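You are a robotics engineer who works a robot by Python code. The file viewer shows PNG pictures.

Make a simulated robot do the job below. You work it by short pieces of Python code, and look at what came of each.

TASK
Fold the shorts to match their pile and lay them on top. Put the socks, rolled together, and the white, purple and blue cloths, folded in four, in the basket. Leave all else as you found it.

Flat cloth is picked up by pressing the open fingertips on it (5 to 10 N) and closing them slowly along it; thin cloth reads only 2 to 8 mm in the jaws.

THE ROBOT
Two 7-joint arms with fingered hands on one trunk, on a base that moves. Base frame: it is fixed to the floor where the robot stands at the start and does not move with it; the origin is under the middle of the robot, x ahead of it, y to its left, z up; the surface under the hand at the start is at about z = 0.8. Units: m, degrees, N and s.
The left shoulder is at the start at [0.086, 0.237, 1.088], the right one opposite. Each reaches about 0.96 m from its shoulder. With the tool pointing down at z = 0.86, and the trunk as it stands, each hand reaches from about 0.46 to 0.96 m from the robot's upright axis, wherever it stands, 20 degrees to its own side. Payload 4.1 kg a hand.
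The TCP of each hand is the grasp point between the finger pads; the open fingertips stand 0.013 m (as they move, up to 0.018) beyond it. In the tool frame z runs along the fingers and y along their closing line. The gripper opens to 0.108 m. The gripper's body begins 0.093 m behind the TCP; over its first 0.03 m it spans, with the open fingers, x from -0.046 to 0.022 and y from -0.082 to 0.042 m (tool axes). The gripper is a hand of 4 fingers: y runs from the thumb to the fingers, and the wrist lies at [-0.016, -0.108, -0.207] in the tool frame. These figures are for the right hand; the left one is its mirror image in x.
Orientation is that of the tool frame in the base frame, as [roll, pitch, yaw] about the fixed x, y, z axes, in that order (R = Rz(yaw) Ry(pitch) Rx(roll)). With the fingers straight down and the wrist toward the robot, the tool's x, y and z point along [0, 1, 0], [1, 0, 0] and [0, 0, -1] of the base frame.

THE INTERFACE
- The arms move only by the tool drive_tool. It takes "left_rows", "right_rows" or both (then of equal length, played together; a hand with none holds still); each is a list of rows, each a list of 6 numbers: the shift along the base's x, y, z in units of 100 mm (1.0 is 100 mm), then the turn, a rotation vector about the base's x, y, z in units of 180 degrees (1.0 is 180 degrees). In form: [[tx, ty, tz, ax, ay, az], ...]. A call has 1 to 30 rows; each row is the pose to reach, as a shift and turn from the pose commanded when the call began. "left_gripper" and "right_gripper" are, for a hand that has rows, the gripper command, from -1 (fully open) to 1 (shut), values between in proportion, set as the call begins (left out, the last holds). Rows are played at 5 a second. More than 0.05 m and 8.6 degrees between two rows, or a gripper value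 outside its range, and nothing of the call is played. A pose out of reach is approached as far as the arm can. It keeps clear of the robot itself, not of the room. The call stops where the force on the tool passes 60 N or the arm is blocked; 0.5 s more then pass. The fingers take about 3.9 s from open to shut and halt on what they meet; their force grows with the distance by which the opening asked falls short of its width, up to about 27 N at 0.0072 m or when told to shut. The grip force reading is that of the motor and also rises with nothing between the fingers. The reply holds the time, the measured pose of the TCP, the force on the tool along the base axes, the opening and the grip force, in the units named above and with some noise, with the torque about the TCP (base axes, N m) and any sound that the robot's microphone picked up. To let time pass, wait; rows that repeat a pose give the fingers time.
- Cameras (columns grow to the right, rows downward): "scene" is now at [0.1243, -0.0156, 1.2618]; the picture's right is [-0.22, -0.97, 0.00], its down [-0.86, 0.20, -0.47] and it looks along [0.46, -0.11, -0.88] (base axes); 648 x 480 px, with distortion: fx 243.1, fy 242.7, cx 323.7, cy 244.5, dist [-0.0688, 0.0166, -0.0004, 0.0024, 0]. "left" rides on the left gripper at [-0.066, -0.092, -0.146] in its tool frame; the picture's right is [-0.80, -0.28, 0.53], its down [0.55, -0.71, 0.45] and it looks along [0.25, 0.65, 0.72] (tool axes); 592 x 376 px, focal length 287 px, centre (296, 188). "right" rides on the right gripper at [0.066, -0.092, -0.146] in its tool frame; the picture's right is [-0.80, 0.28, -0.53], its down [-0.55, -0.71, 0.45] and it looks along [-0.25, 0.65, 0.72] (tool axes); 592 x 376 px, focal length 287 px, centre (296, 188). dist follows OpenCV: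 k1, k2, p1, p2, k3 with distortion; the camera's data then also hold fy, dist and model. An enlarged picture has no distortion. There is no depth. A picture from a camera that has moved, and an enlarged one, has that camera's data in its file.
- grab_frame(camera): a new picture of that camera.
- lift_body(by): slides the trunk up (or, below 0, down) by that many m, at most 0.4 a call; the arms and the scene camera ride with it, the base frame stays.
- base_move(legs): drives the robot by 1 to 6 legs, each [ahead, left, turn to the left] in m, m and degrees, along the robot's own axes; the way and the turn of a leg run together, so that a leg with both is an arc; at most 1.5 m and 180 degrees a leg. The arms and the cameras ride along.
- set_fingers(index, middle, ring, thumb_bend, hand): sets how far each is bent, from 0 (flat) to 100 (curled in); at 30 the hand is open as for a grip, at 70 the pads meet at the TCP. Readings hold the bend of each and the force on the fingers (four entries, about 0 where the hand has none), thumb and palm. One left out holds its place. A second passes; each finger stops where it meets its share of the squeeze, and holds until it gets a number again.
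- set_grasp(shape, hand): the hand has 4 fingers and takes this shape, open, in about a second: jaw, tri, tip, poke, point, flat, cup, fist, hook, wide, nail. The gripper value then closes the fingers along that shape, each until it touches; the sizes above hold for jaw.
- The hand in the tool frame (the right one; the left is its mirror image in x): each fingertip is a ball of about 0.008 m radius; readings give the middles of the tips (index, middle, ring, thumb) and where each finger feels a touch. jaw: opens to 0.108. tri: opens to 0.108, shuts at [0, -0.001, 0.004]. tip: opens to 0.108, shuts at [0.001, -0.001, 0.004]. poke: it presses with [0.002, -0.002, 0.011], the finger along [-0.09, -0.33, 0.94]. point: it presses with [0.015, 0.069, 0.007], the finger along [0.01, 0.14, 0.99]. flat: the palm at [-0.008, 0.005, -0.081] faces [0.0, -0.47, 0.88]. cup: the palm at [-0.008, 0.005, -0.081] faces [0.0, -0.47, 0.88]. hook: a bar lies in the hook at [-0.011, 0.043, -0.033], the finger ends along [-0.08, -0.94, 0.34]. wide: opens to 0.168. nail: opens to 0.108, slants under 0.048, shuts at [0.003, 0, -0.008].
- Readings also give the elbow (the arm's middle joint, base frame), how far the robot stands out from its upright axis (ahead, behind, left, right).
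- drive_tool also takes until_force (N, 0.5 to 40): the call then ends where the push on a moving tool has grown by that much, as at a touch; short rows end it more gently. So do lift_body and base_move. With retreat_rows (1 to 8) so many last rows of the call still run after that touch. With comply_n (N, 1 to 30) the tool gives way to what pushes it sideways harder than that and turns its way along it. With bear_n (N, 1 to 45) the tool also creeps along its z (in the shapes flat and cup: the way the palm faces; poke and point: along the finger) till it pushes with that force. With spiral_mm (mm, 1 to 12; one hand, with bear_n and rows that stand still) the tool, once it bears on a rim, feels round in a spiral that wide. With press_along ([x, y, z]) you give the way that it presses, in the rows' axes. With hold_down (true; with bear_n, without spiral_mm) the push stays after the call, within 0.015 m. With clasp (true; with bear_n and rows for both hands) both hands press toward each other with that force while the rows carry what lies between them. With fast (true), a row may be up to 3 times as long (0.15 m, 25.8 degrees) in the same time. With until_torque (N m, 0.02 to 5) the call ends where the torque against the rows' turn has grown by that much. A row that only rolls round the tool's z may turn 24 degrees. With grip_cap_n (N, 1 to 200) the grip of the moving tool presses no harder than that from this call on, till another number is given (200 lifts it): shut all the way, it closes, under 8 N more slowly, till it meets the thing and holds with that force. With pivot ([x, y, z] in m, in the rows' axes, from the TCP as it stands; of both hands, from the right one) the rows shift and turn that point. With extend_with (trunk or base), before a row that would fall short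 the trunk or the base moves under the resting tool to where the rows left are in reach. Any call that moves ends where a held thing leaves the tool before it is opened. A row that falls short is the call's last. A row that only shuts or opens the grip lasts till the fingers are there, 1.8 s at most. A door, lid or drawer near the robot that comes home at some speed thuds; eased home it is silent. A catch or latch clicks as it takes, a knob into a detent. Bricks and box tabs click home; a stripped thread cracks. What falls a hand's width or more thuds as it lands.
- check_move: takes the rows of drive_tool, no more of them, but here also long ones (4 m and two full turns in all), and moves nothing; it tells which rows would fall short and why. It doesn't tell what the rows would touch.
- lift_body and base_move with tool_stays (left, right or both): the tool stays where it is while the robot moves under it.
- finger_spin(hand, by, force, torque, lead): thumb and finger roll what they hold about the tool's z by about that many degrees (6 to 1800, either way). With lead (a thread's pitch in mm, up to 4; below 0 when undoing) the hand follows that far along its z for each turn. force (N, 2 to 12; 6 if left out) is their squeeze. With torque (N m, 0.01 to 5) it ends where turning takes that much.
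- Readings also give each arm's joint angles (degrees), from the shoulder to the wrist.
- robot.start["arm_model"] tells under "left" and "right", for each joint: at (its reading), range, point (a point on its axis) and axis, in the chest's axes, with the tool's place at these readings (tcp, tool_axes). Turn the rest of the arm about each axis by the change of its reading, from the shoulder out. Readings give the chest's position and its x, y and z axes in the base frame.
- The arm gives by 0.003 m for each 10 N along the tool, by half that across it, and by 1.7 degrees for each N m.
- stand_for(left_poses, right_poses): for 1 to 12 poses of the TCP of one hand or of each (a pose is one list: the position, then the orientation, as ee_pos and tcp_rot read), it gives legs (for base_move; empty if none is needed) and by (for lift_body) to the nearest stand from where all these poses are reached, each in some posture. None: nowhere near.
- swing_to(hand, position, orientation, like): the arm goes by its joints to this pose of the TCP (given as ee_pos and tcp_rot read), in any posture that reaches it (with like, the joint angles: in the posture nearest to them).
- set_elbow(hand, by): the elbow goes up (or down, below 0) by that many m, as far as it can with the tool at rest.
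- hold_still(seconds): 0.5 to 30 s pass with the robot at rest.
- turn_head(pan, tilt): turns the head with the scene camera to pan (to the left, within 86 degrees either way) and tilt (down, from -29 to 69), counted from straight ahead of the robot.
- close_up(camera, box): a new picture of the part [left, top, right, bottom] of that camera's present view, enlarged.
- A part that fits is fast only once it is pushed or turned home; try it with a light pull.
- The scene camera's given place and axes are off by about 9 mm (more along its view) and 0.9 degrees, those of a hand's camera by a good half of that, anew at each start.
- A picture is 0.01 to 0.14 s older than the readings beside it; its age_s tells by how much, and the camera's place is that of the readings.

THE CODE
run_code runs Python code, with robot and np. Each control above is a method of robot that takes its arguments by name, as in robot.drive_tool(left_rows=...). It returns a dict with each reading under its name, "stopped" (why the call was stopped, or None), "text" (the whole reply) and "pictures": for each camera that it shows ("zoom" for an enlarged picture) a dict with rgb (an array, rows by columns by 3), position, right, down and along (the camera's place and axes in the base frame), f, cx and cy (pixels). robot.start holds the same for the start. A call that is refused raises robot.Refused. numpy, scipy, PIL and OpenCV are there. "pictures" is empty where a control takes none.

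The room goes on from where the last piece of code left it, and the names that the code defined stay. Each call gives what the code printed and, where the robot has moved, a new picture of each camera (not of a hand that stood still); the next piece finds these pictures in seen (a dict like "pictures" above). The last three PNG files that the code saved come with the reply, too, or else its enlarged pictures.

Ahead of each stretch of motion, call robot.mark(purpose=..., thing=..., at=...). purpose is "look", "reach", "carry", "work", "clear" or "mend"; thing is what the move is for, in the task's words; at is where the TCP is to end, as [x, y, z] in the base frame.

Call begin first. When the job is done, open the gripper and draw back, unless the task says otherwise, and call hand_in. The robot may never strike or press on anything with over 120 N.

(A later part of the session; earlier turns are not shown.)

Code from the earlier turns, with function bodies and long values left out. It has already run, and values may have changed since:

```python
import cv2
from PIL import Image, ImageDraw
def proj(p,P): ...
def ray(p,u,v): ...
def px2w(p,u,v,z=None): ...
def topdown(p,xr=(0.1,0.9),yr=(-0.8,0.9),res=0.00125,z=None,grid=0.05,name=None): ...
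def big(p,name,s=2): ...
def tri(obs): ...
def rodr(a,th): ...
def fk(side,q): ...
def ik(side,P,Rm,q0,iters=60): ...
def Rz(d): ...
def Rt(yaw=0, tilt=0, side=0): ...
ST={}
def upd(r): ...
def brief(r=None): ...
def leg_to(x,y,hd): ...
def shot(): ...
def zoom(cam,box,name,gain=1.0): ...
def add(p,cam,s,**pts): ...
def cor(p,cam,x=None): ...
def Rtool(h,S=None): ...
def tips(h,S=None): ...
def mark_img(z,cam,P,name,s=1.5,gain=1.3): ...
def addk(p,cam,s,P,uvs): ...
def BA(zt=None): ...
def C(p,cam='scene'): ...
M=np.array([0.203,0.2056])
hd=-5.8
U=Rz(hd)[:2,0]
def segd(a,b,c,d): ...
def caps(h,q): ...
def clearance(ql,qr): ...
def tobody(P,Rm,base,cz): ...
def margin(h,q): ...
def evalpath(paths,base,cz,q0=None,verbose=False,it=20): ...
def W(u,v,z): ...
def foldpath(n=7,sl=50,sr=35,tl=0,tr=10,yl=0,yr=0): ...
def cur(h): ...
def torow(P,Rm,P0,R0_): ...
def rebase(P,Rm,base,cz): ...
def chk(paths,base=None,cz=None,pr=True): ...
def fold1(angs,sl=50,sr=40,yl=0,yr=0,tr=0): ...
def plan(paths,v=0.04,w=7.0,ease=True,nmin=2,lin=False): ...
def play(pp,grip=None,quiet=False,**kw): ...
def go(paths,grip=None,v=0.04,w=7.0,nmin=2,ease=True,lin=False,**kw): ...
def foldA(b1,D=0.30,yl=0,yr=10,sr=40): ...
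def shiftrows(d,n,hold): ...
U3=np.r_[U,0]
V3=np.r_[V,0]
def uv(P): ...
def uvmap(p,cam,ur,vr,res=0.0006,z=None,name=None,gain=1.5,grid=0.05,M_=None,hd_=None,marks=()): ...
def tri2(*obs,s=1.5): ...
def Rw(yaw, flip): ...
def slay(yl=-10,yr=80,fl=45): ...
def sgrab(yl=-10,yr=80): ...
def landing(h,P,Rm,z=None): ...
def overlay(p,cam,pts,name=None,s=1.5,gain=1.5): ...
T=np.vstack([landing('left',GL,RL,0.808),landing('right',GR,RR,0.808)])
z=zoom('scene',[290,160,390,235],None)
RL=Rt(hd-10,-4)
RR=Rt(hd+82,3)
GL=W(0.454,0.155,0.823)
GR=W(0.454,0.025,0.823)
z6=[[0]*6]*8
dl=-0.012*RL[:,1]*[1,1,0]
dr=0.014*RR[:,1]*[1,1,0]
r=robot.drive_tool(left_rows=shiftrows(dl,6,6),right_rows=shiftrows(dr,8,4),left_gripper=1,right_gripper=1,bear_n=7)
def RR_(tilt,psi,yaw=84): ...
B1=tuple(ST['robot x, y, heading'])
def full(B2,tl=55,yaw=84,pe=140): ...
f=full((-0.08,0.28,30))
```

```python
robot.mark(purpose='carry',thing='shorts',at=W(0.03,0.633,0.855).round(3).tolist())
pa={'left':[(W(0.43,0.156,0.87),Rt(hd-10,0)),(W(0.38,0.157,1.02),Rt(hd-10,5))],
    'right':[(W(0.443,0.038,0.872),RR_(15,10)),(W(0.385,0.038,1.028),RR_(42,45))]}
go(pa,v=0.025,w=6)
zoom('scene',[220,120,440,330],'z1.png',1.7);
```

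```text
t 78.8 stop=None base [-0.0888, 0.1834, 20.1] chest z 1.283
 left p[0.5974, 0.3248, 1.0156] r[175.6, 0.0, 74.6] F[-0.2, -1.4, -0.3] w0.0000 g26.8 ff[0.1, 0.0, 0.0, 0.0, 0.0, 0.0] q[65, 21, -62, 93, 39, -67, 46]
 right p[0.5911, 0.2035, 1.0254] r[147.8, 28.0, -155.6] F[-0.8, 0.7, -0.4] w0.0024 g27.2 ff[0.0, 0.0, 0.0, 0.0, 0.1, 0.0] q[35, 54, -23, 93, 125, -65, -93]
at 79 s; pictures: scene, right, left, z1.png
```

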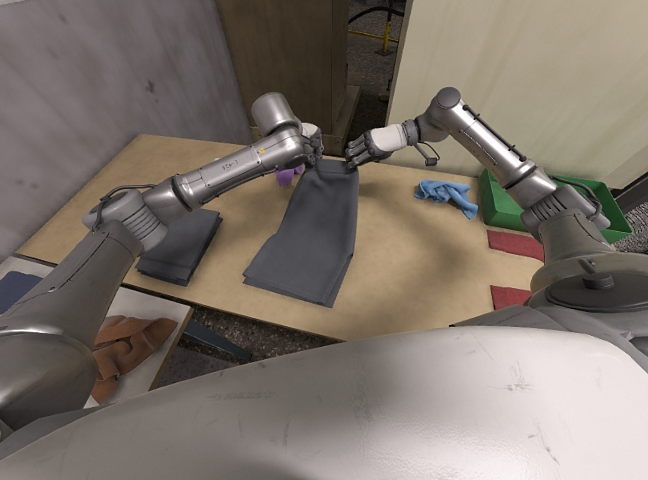

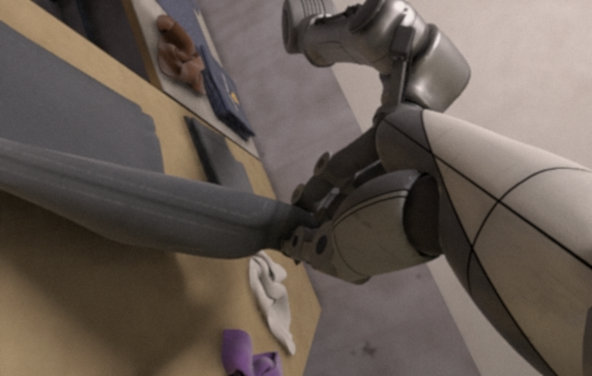

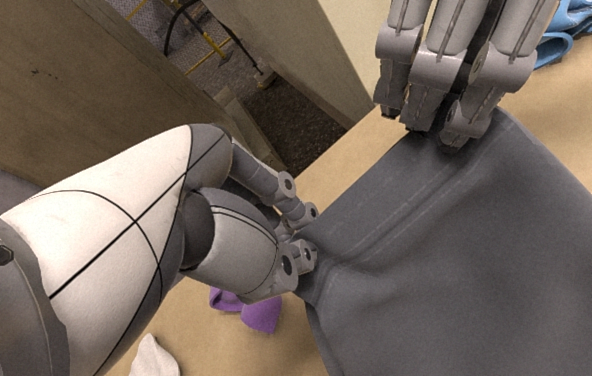

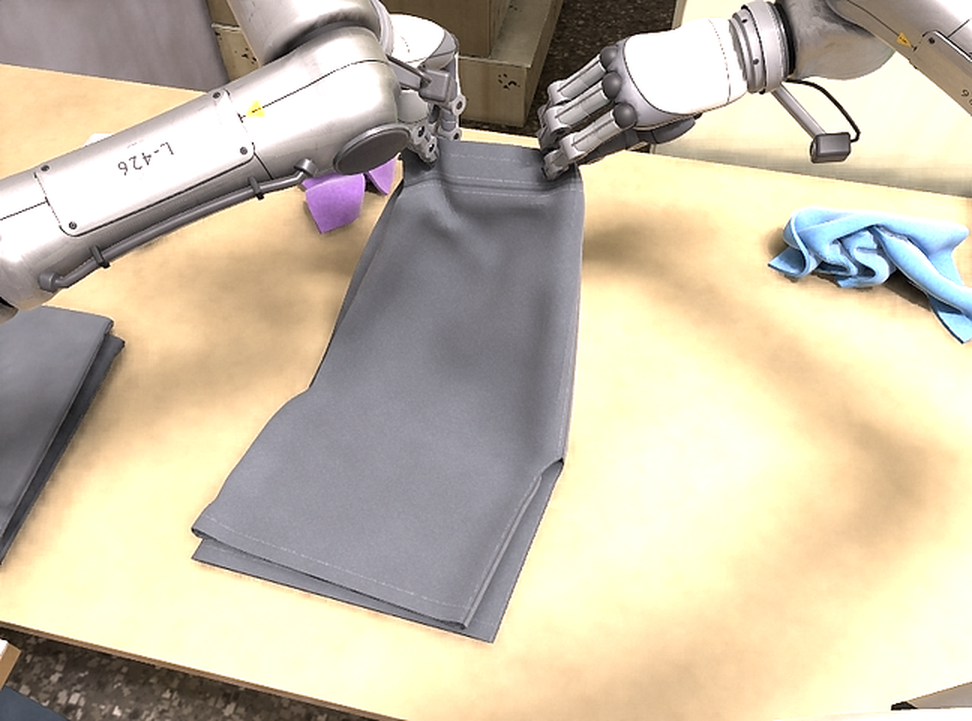

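```python
pa={'left':[(W(0.35,0.165,1.17),Rt(hd-10,12)),(W(0.33,0.19,1.27),Rt(hd-14,18)),(W(0.32,0.26,1.315),Rt(hd-16,20))],
    'right':[(W(0.35,0.046,1.18),RR_(52,62)),(W(0.33,0.071,1.28),RR_(55,72,80)),(W(0.33,0.141,1.325),RR_(55,75,78))]}
pp=plan(pa,v=0.03,w=6)
if 'every' in chk(pp):
    play(pp)
    zoom('scene',[180,40,480,330],'z1.png',1.7);
```

```text
every row is in reach
t 82.7 stop=None base [-0.0888, 0.1834, 20.1] chest z 1.282
 left p[0.548, 0.4321, 1.3153] r[159.8, 0.1, 68.4] F[0.1, 2.0, -2.7] w0.0000 g27.1 ff[0.0, 0.1, 0.1, 0.1, 0.1, 0.1] q[75, 42, -39, 111, 61, -73, 36]
 right p[0.5454, 0.313, 1.3255] r[159.3, 52.2, -132.9] F[-1.6, -0.4, 0.1] w0.0024 g27.2 ff[0.0, 0.1, 0.0, 0.0, 0.1, 0.0] q[63, 54, -20, 102, 124, -69, -85]
at 83 s; pictures: scene, right, left, z1.png
```

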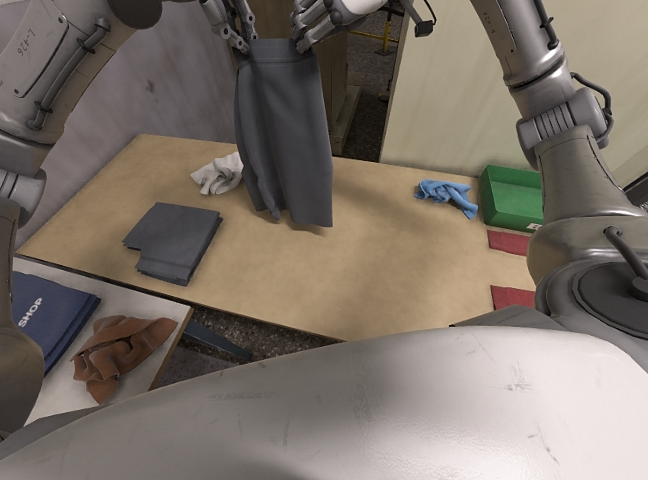

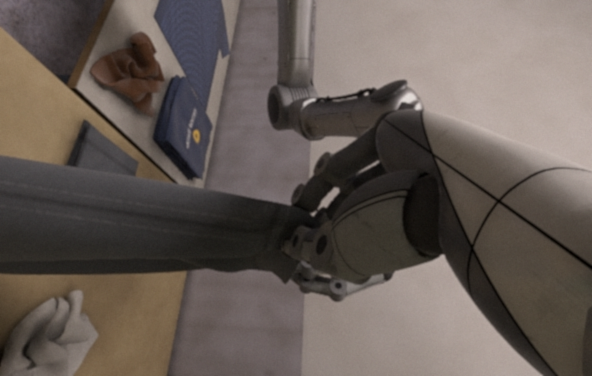

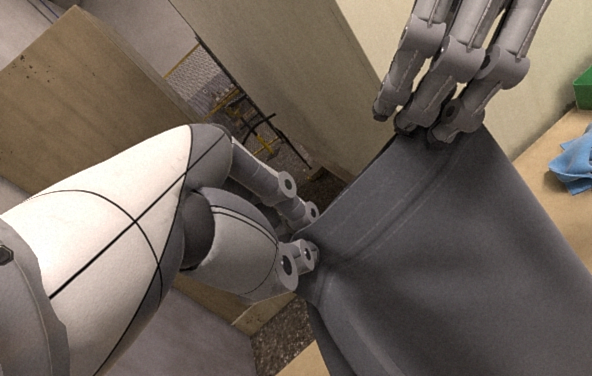

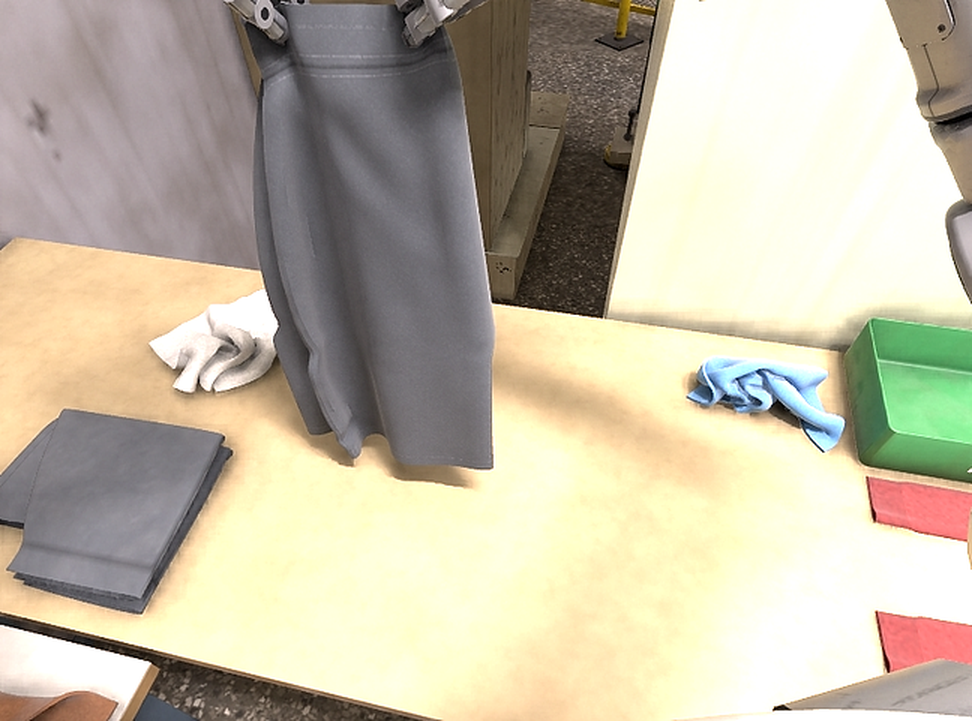

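```python
zp=zoom('scene',[110,190,240,295],None)
uvmap(zp,'scene',(-0.05,0.35),(0.42,0.85),z=0.823,name='m1.png');
zh=zoom('scene',[225,130,355,240],'z1.png',1.9)
q=C(shot())
def onplane(q,px,py,u):
    d=ray(q,px,py); o=q['position']; t=(u-(o[:2]-M)@U)/(d[:2]@U); return uv(o+t*d)
for px in((332,227),(331,165),(318,58),(243,210),(236,100),(278,221)): print(px,onplane(q,*px,0.33))
```

```text
(332, 227) [0.33   0.0867 0.7849]
(331, 165) [0.33   0.0926 1.057 ]
(318, 58) [0.33   0.1194 1.3009]
(243, 210) [0.33   0.429  0.7926]
(236, 100) [0.33   0.3169 1.2073]
(278, 221) [0.33   0.2943 0.7622]
at 87 s; pictures: m1.png, z1.png
```

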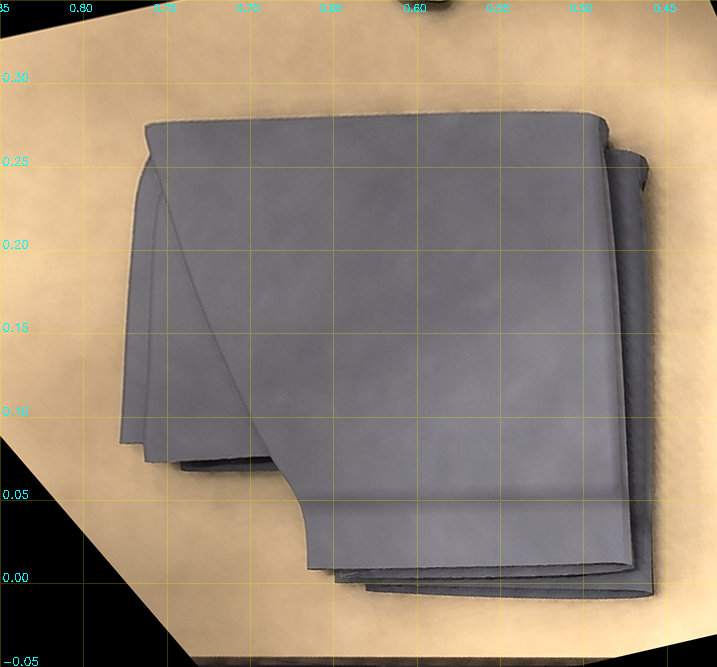

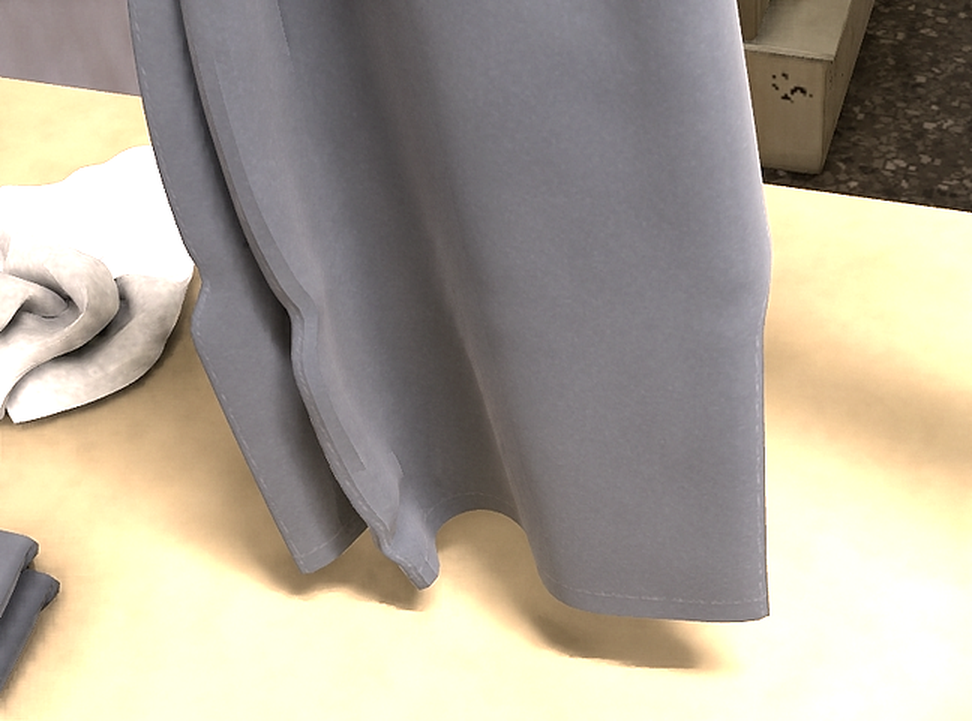

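```python
brief(robot.base_move(legs=[leg_to(-0.09,0.28,30)]))
def Ru(a): return rodr(U3,np.radians(a))
def hang(u,v,z,rot=0,yaw=0,f=15,ps=80,yl=-8,tl=58,sp=0.121):
    # (u,v,z): place of the left hand; rot>0 raises the right hand
    G=Rz(yaw)@Ru(-rot); Pl=W(u,v,z)
    return (Pl,G@Rw(yl,f)),(Pl+G@(-sp*V3+[0,0,0.010]),G@RR_(tl,ps,86))
def two(seq): return {'left':[s[0] for s in seq],'right':[s[1] for s in seq]}
pp=plan(two([hang(0.10,0.68,1.335,rot=12,yl=-2)]),v=0.03,w=6)
if 'every' in chk(pp):
    play(pp); upd(robot.turn_head(pan=12,tilt=45))
    zoom('scene',[160,60,480,340],'z1.png',1.7);
```

```text
t 88.5 stop=None base [-0.094, 0.2779, 30.6] chest z 1.283
 left p[0.4943, 0.6344, 1.316] r[159.6, 0.3, 77.9] F[-0.2, 1.5, -1.5] w0.0000 g27.3 ff[0.1, 0.1, 0.0, 0.0, 0.0, 0.0] q[75, 43, -38, 111, 61, -73, 36]
 right p[0.5122, 0.5169, 1.3258] r[159.3, 52.3, -123.0] F[0.2, 0.2, -1.8] w0.0024 g27.2 ff[0.0, 0.0, 0.0, 0.0, 0.0, 0.0] q[63, 54, -20, 102, 124, -69, -85]
every row is in reach
t 91.6 stop=None base [-0.0939, 0.2776, 30.6] chest z 1.281
 left p[0.3712, 0.8724, 1.3345] r[164.5, 11.6, 82.1] F[-0.5, -2.3, -1.8] w0.0000 g26.9 ff[0.0, 0.1, 0.0, 0.1, 0.1, 0.0] q[65, 64, -20, 97, 93, -77, 12]
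 right p[0.3593, 0.7588, 1.3685] r[170.9, 45.3, -113.4] F[0.3, 0.9, -1.1] w0.0024 g27.2 ff[0.1, 0.1, 0.1, 0.1, 0.1, 0.0] q[91, 27, -41, 89, 104, -62, -64]
at 93 s; pictures: scene, right, left, z1.png
```

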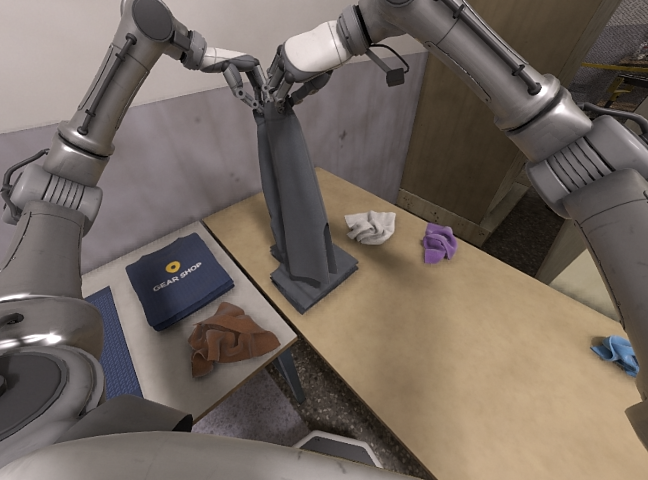

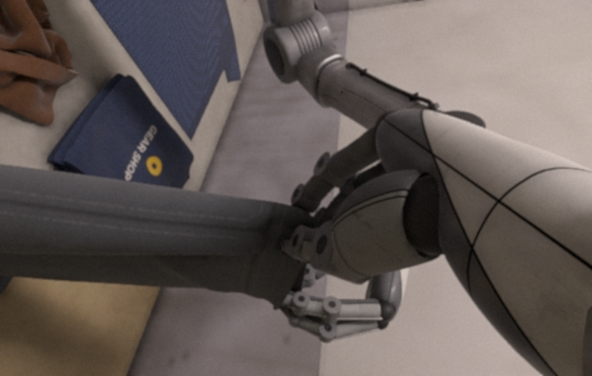

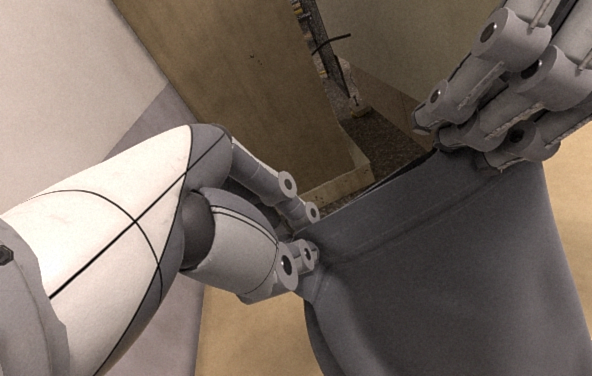

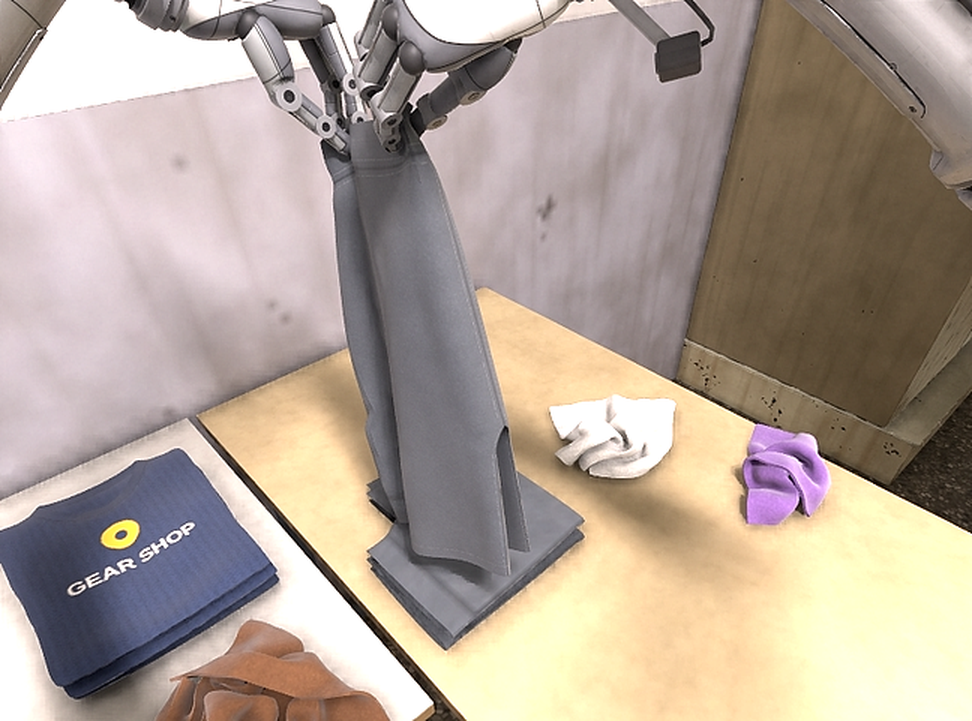

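```python
zh=zoom('scene',[250,200,370,320],'z1.png',1.9)
for zz in(0.86,0.89): 
    uvmap(zh,'scene',(-0.08,0.35),(0.42,0.85),z=zz,name='m%d.png'%(zz*100));
```

```text
at 97 s; pictures: z1.png, m86.png, m89.png
```

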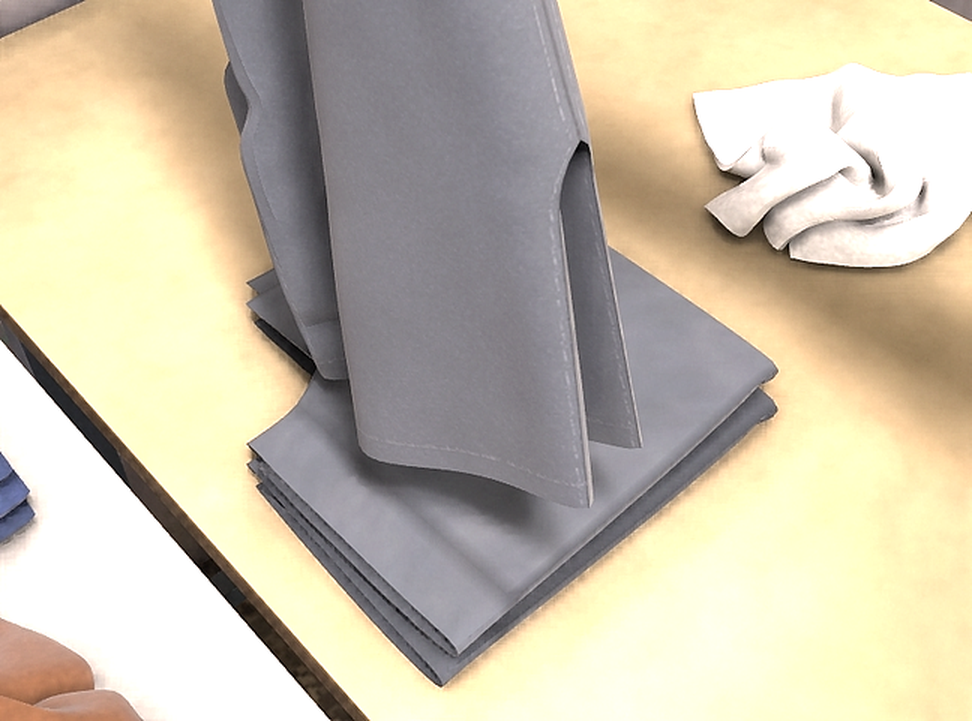

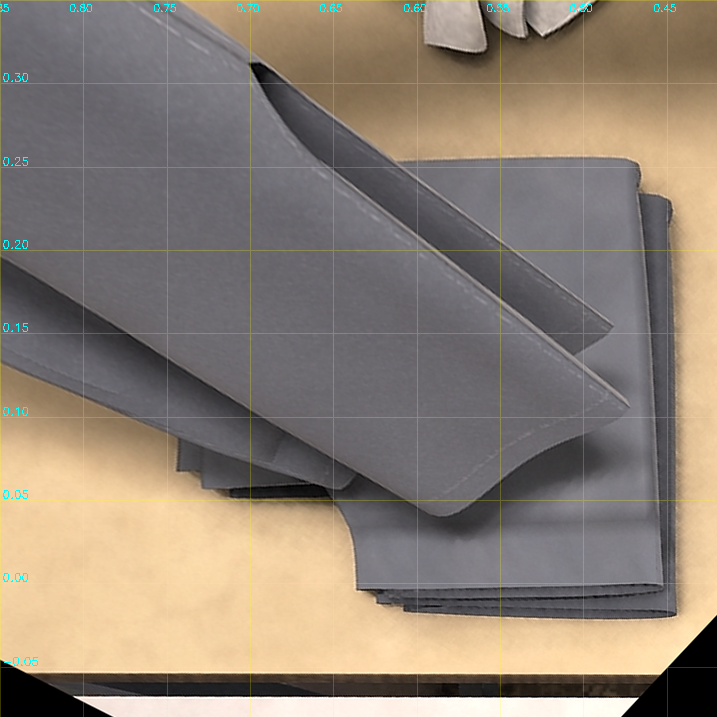

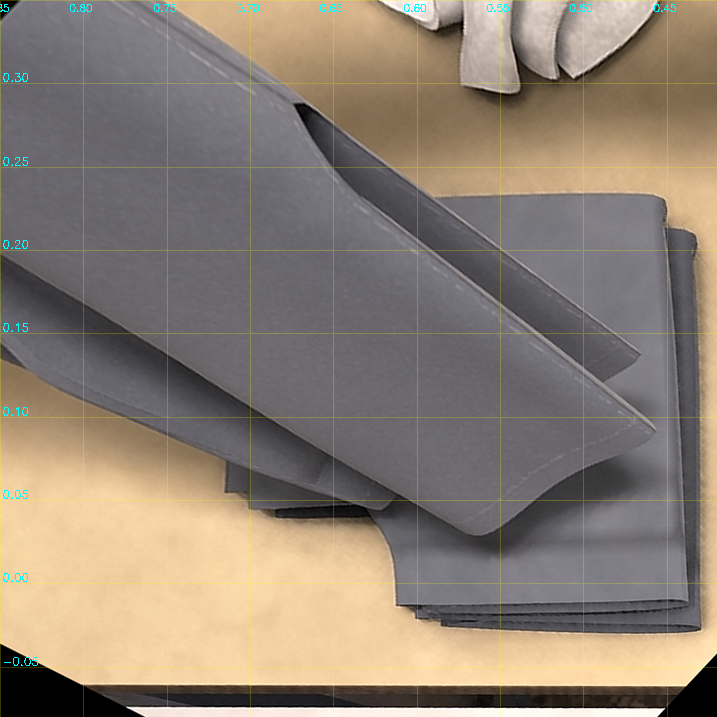

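```python
seq=[hang(0.05,0.735,1.32,rot=12,yaw=-6,yl=0),hang(0.085,0.71,1.262,rot=10,yaw=-6,yl=0),hang(0.16,0.675,1.215,rot=7,yaw=-4,yl=-2),hang(0.245,0.65,1.16,rot=3,yaw=-2,yl=-4,f=10,ps=70),hang(0.33,0.635,1.10,rot=0,yaw=0,yl=-6,f=5,ps=60)]
chk(two(seq+[hang(0.40,0.635,1.03,f=0,ps=50,yl=-10)]))
pp=plan(two(seq),v=0.024,w=5)
if 'every' in chk(pp):
    play(pp)
    z=zoom('scene',[230,150,410,330],'z1.png',1.8)
    uvmap(z,'scene',(-0.08,0.35),(0.42,0.85),z=0.83,name='m1.png');
```

```text
left hand would fall short: row 6 (row 6: the arm is stretched; short by 0.041 m and 3.0 degrees; no clear posture reaches the last pose from here; it does with the base 0.1 m ahead and 0.0 to the left; with extend_with the robot looks for a place from which the rows are in reach)
every row is in reach
t 103.6 stop=None base [-0.0939, 0.2776, 30.6] chest z 1.282
 left p[0.5966, 0.8036, 1.1002] r[175.3, -0.7, 78.2] F[-0.4, 0.7, -1.2] w0.0000 g27.0 ff[0.1, 0.0, 0.1, 0.0, 0.1, 0.1] q[72, 31, -44, 63, 69, -64, -4]
 right p[0.5836, 0.6818, 1.1103] r[141.5, 47.4, -147.0] F[-0.6, 1.3, -1.2] w0.0020 g27.3 ff[0.0, 0.1, 0.0, 0.0, 0.0, 0.1] q[58, 30, -31, 73, 116, -55, -105]
at 104 s; pictures: scene, right, left, z1.png, m1.png
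```

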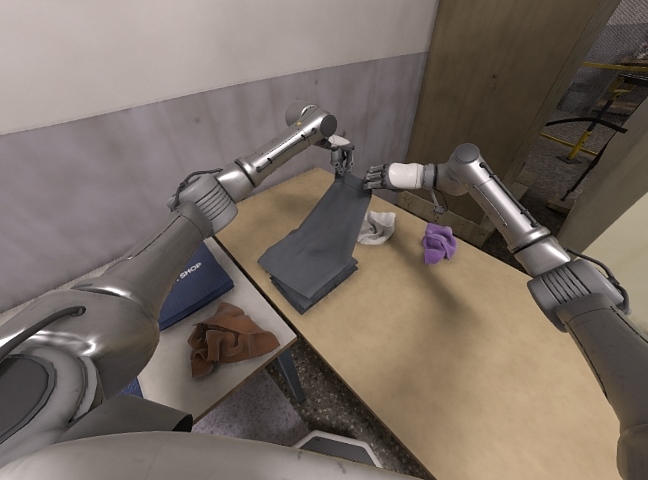

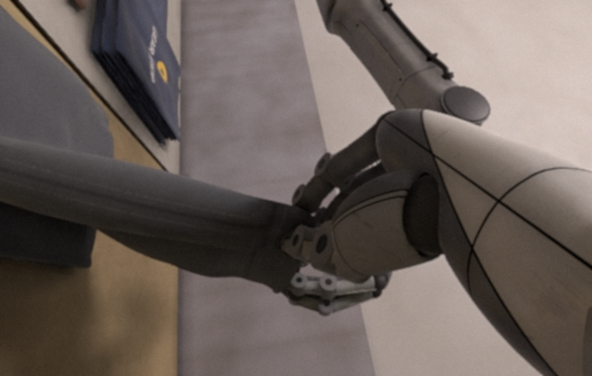

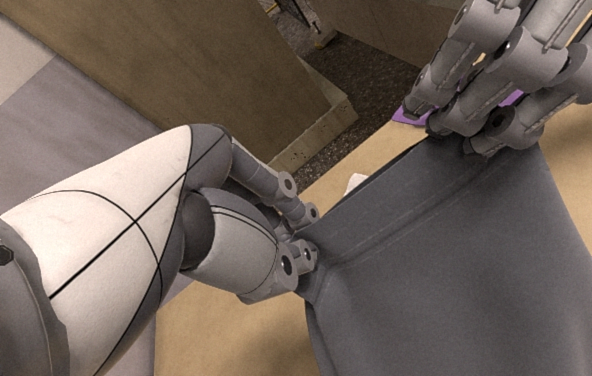

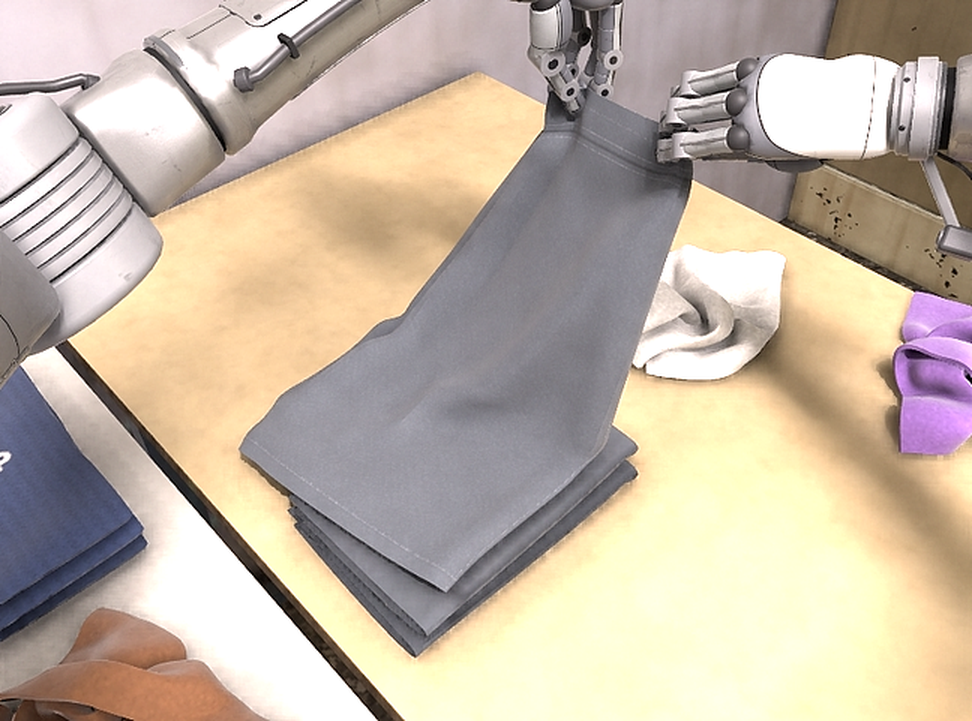

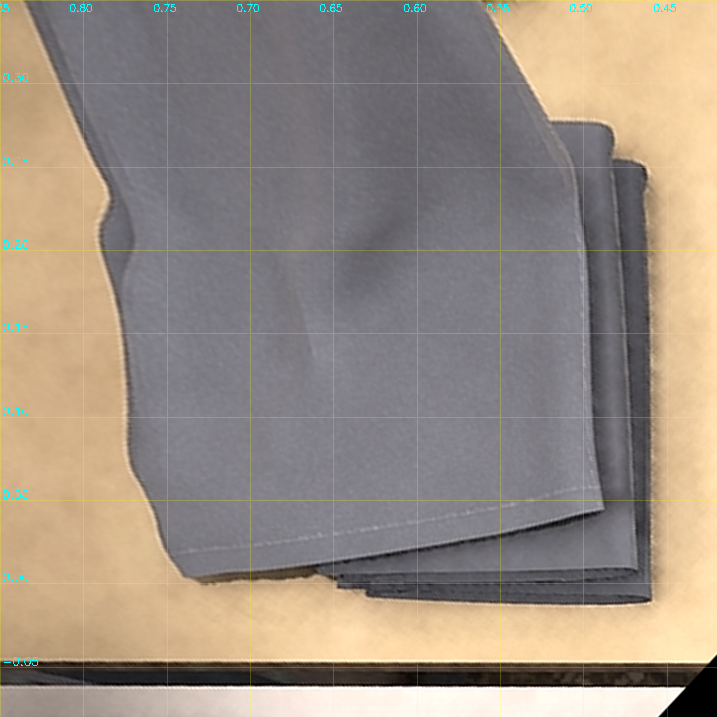

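```python
seq=[hang(0.378,0.638,1.105,rot=-3,yaw=-6,yl=-3,f=18,ps=60)]
pp=plan(two(seq),v=0.015,w=4)
if 'every' in chk(pp):
    play(pp)
    z=zoom('scene',[230,150,410,330],'z1.png',1.8)
    uvmap(z,'scene',(-0.08,0.35),(0.42,0.85),z=0.83,name='m1.png');
```

```text
every row is in reach
t 106.7 stop=None base [-0.0939, 0.2776, 30.6] chest z 1.282
 left p[0.6433, 0.8012, 1.1046] r[162.2, -4.1, 75.5] F[-1.4, 1.5, -1.3] w0.0000 g26.6 ff[0.1, 0.1, 0.0, 0.0, 0.1, 0.0] q[70, 28, -40, 60, 68, -50, -13]
 right p[0.6195, 0.683, 1.109] r[138.1, 49.0, -155.6] F[-0.9, -1.2, -0.9] w0.0020 g27.3 ff[0.0, 0.0, 0.0, 0.0, 0.0, 0.1] q[58, 30, -29, 70, 114, -51, -107]
at 107 s; pictures: scene, right, left, z1.png, m1.png
```

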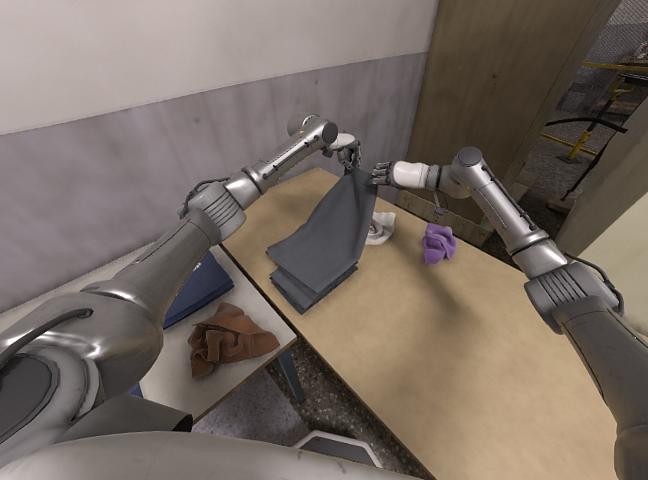

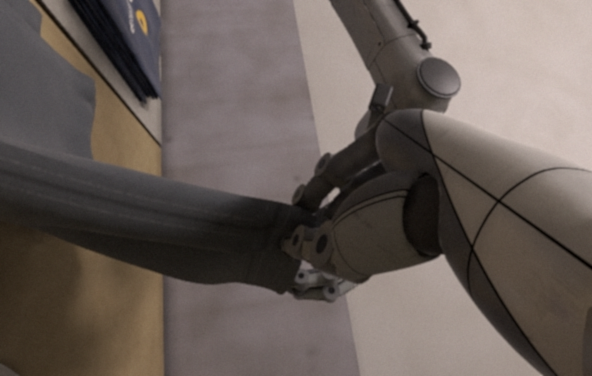

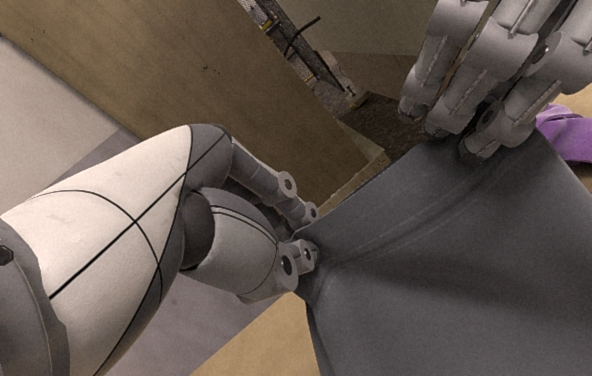

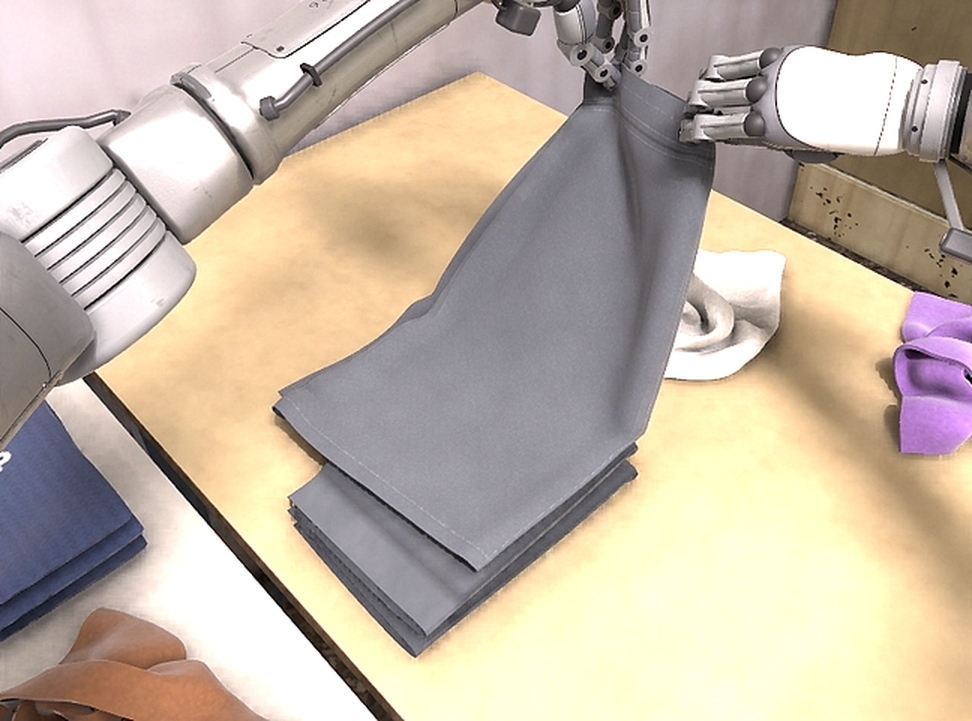

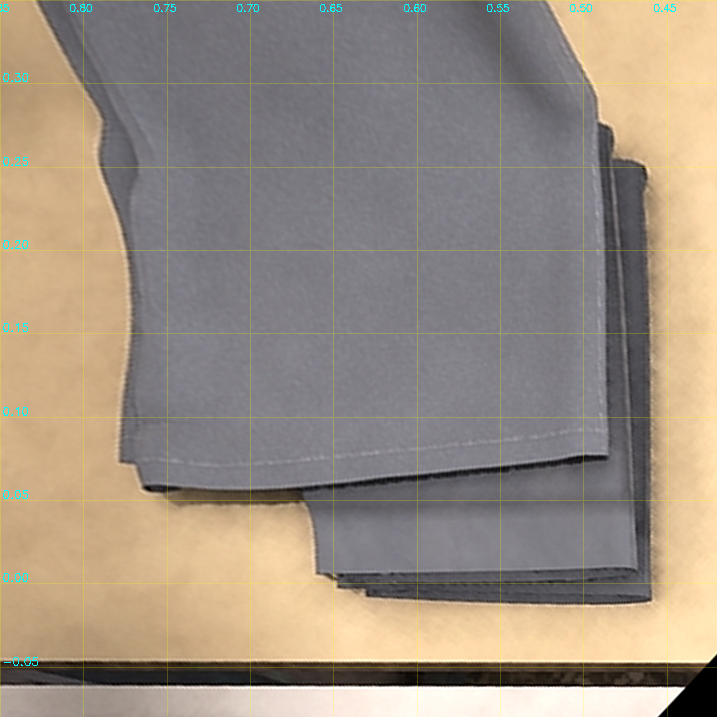

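```python
def hull(h):
    s=1 if h=='right' else -1; P=[]
    for x in(-0.046,0.022):
        for y in(-0.082,0.042):
            for z in(-0.093,-0.123): P.append((x*s,y,z))
        P+= [(x*s,0.045,-0.04),(x*s,0.015,0.01)]
    P+=[(0,-0.05,-0.04)]
    for d in np.vstack([np.eye(3),-np.eye(3)]): P.append(np.array([0.066*s,-0.092,-0.146])+0.022*d); P.append(np.array([-0.016*s,-0.108,-0.207])+0.06*d)
    return np.array(P)
def lowest(h,Rm): H=hull(h); z=(H@Rm.T)[:,2]; return round(z.min(),3),np.round(H[z.argmin()],3)
for ps in(120,140,160):
    for tl in(45,58): print(ps,tl,lowest('right',RR_(tl,ps,86)))
print(lowest('left',Rw(-8,38)))
robot.mark(purpose='work',thing='shorts',at=W(0.04,0.633,0.855).round(3).tolist())
seq=[hang(0.305,0.636,1.068,rot=-1,yaw=-2,yl=-6,f=15,ps=75),hang(0.205,0.634,1.035,yl=-6,f=24,ps=98,tl=54),hang(0.115,0.632,0.968,rot=-1,yaw=1,yl=-6,f=32,ps=122,tl=50),hang(0.066,0.631,0.895,rot=-2,yaw=2,yl=-6,f=38,ps=145,tl=46)]
pp=plan(two(seq),v=0.024,w=6)
if 'every' in chk(pp):
    play(pp)
    z=zoom('scene',[230,170,410,350],'z1.png',1.8)
    uvmap(z,'scene',(-0.08,0.35),(0.42,0.85),z=0.836,name='m1.png');
```

```text
120 45 (np.float64(-0.026), array([0.022, 0.015, 0.01 ]))
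120 58 (np.float64(-0.028), array([0.022, 0.015, 0.01 ]))
140 45 (np.float64(-0.025), array([0.022, 0.015, 0.01 ]))
140 58 (np.float64(-0.027), array([0.022, 0.015, 0.01 ]))
160 45 (np.float64(-0.022), array([0.022, 0.015, 0.01 ]))
160 58 (np.float64(-0.024), array([0.022, 0.015, 0.01 ]))
(np.float64(-0.001), array([-0.022,  0.015,  0.01 ]))
every row is in reach
t 110.9 stop=None base [-0.0939, 0.2776, 30.6] chest z 1.284
 left p[0.3303, 0.8247, 0.8953] r[142.1, -5.3, 81.2] F[-0.1, -2.1, -1.8] w0.0000 g27.2 ff[0.1, 0.0, 0.1, 0.1, 0.1, 0.0] q[10, 51, -32, 108, 52, -12, -10]
 right p[0.3228, 0.7081, 0.9015] r[-137.7, 25.4, -32.7] F[1.4, 5.8, 0.8] w0.0024 g27.2 ff[0.0, 0.0, 0.1, 0.0, 0.0, 0.1] q[64, 19, -73, 95, 75, -65, -122]
at 111 s; pictures: scene, right, left, z1.png, m1.png
```

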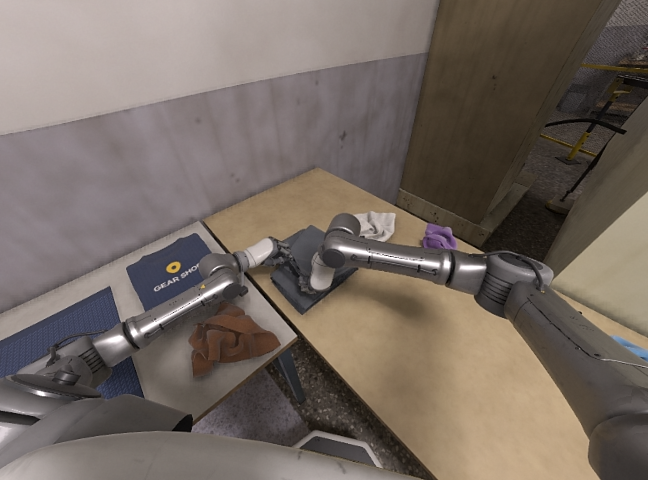

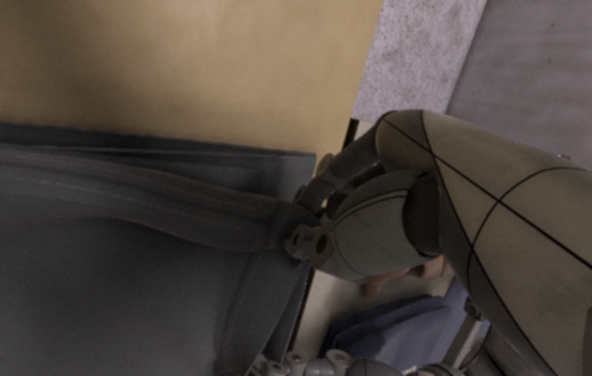

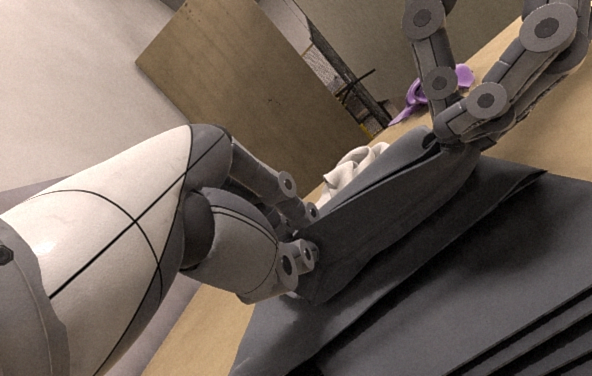

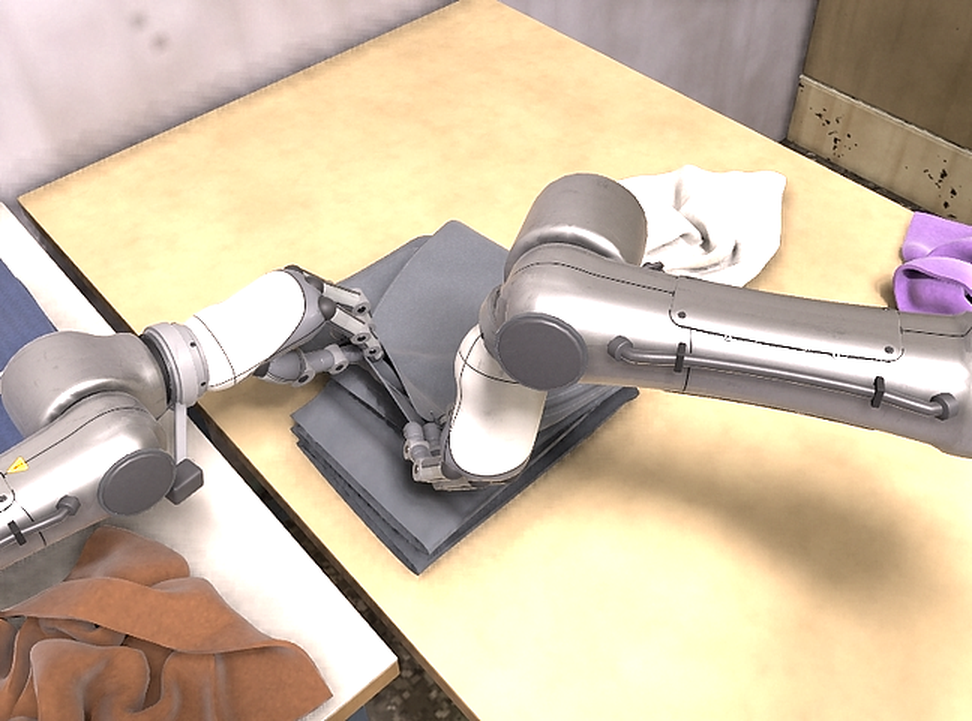

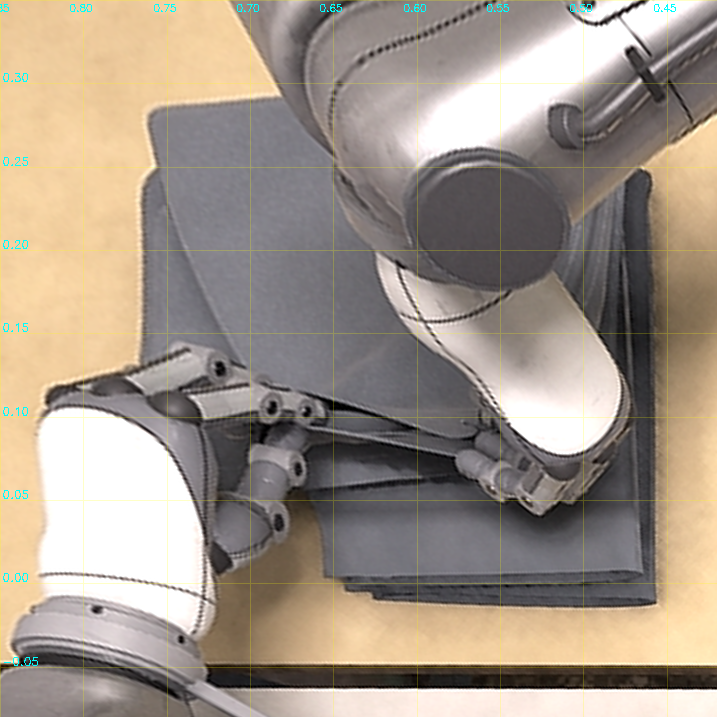

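```python
e=hang(0.039,0.632,0.856,rot=0,yaw=2,yl=-6,f=38,ps=155,tl=46,sp=0.119)
e=(e[0],(e[1][0]+[0,0,-0.003],e[1][1]))
go(two([e]),v=0.014,quiet=True)
robot.mark(purpose='clear',thing='shorts',at=W(-0.03,0.63,0.95).round(3).tolist())
(Pl,Rl),(Pr,Rr)=e
go({'left':[(Pl,Rl)],'right':[(Pr,Rr)]},grip={'left':0.026,'right':0.026},nmin=5,ease=False,quiet=True)
pa={'left':[(Pl-0.04*U3+[0,0,0.004],Rl),(Pl-0.06*U3-0.02*V3+[0,0,0.06],Rw(-6,30)),(W(-0.02,0.56,1.0),Rw(0,15))],
    'right':[(Pr-0.045*V3-0.008*U3+[0,0,0.0],Rr),(Pr-0.09*V3+[0,0,0.04],RR_(42,135)),(W(0.12,0.30,0.99),RR_(30,80,75))]}
pp=plan(pa,v=0.025,w=7)
if 'every' in chk(pp):
    play(pp)
z=zoom('scene',[230,170,410,350],'z1.png',1.8)
uvmap(z,'scene',(-0.08,0.35),(0.42,0.85),z=0.836,name='m1.png');
```

```text
every row is in reach
t 119.9 stop=None base [-0.0939, 0.2776, 30.6] chest z 1.284
 left p[0.2404, 0.7646, 1.0] r[165.5, -0.1, 84.0] F[-0.5, 2.1, -0.4] w0.0252 g0.0 ff[0.1, 0.0, 0.0, 0.0, 0.1, 0.0] q[10, 62, -23, 137, 44, -53, 23]
 right p[0.353, 0.4909, 0.99] r[174.5, 29.2, -122.5] F[-0.4, 0.2, 1.4] w0.0275 g0.1 ff[0.0, 0.1, 0.0, 0.1, 0.0, 0.0] q[39, 50, -48, 133, 77, -56, -53]
at 120 s; pictures: scene, right, left, z1.png, m1.png
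```

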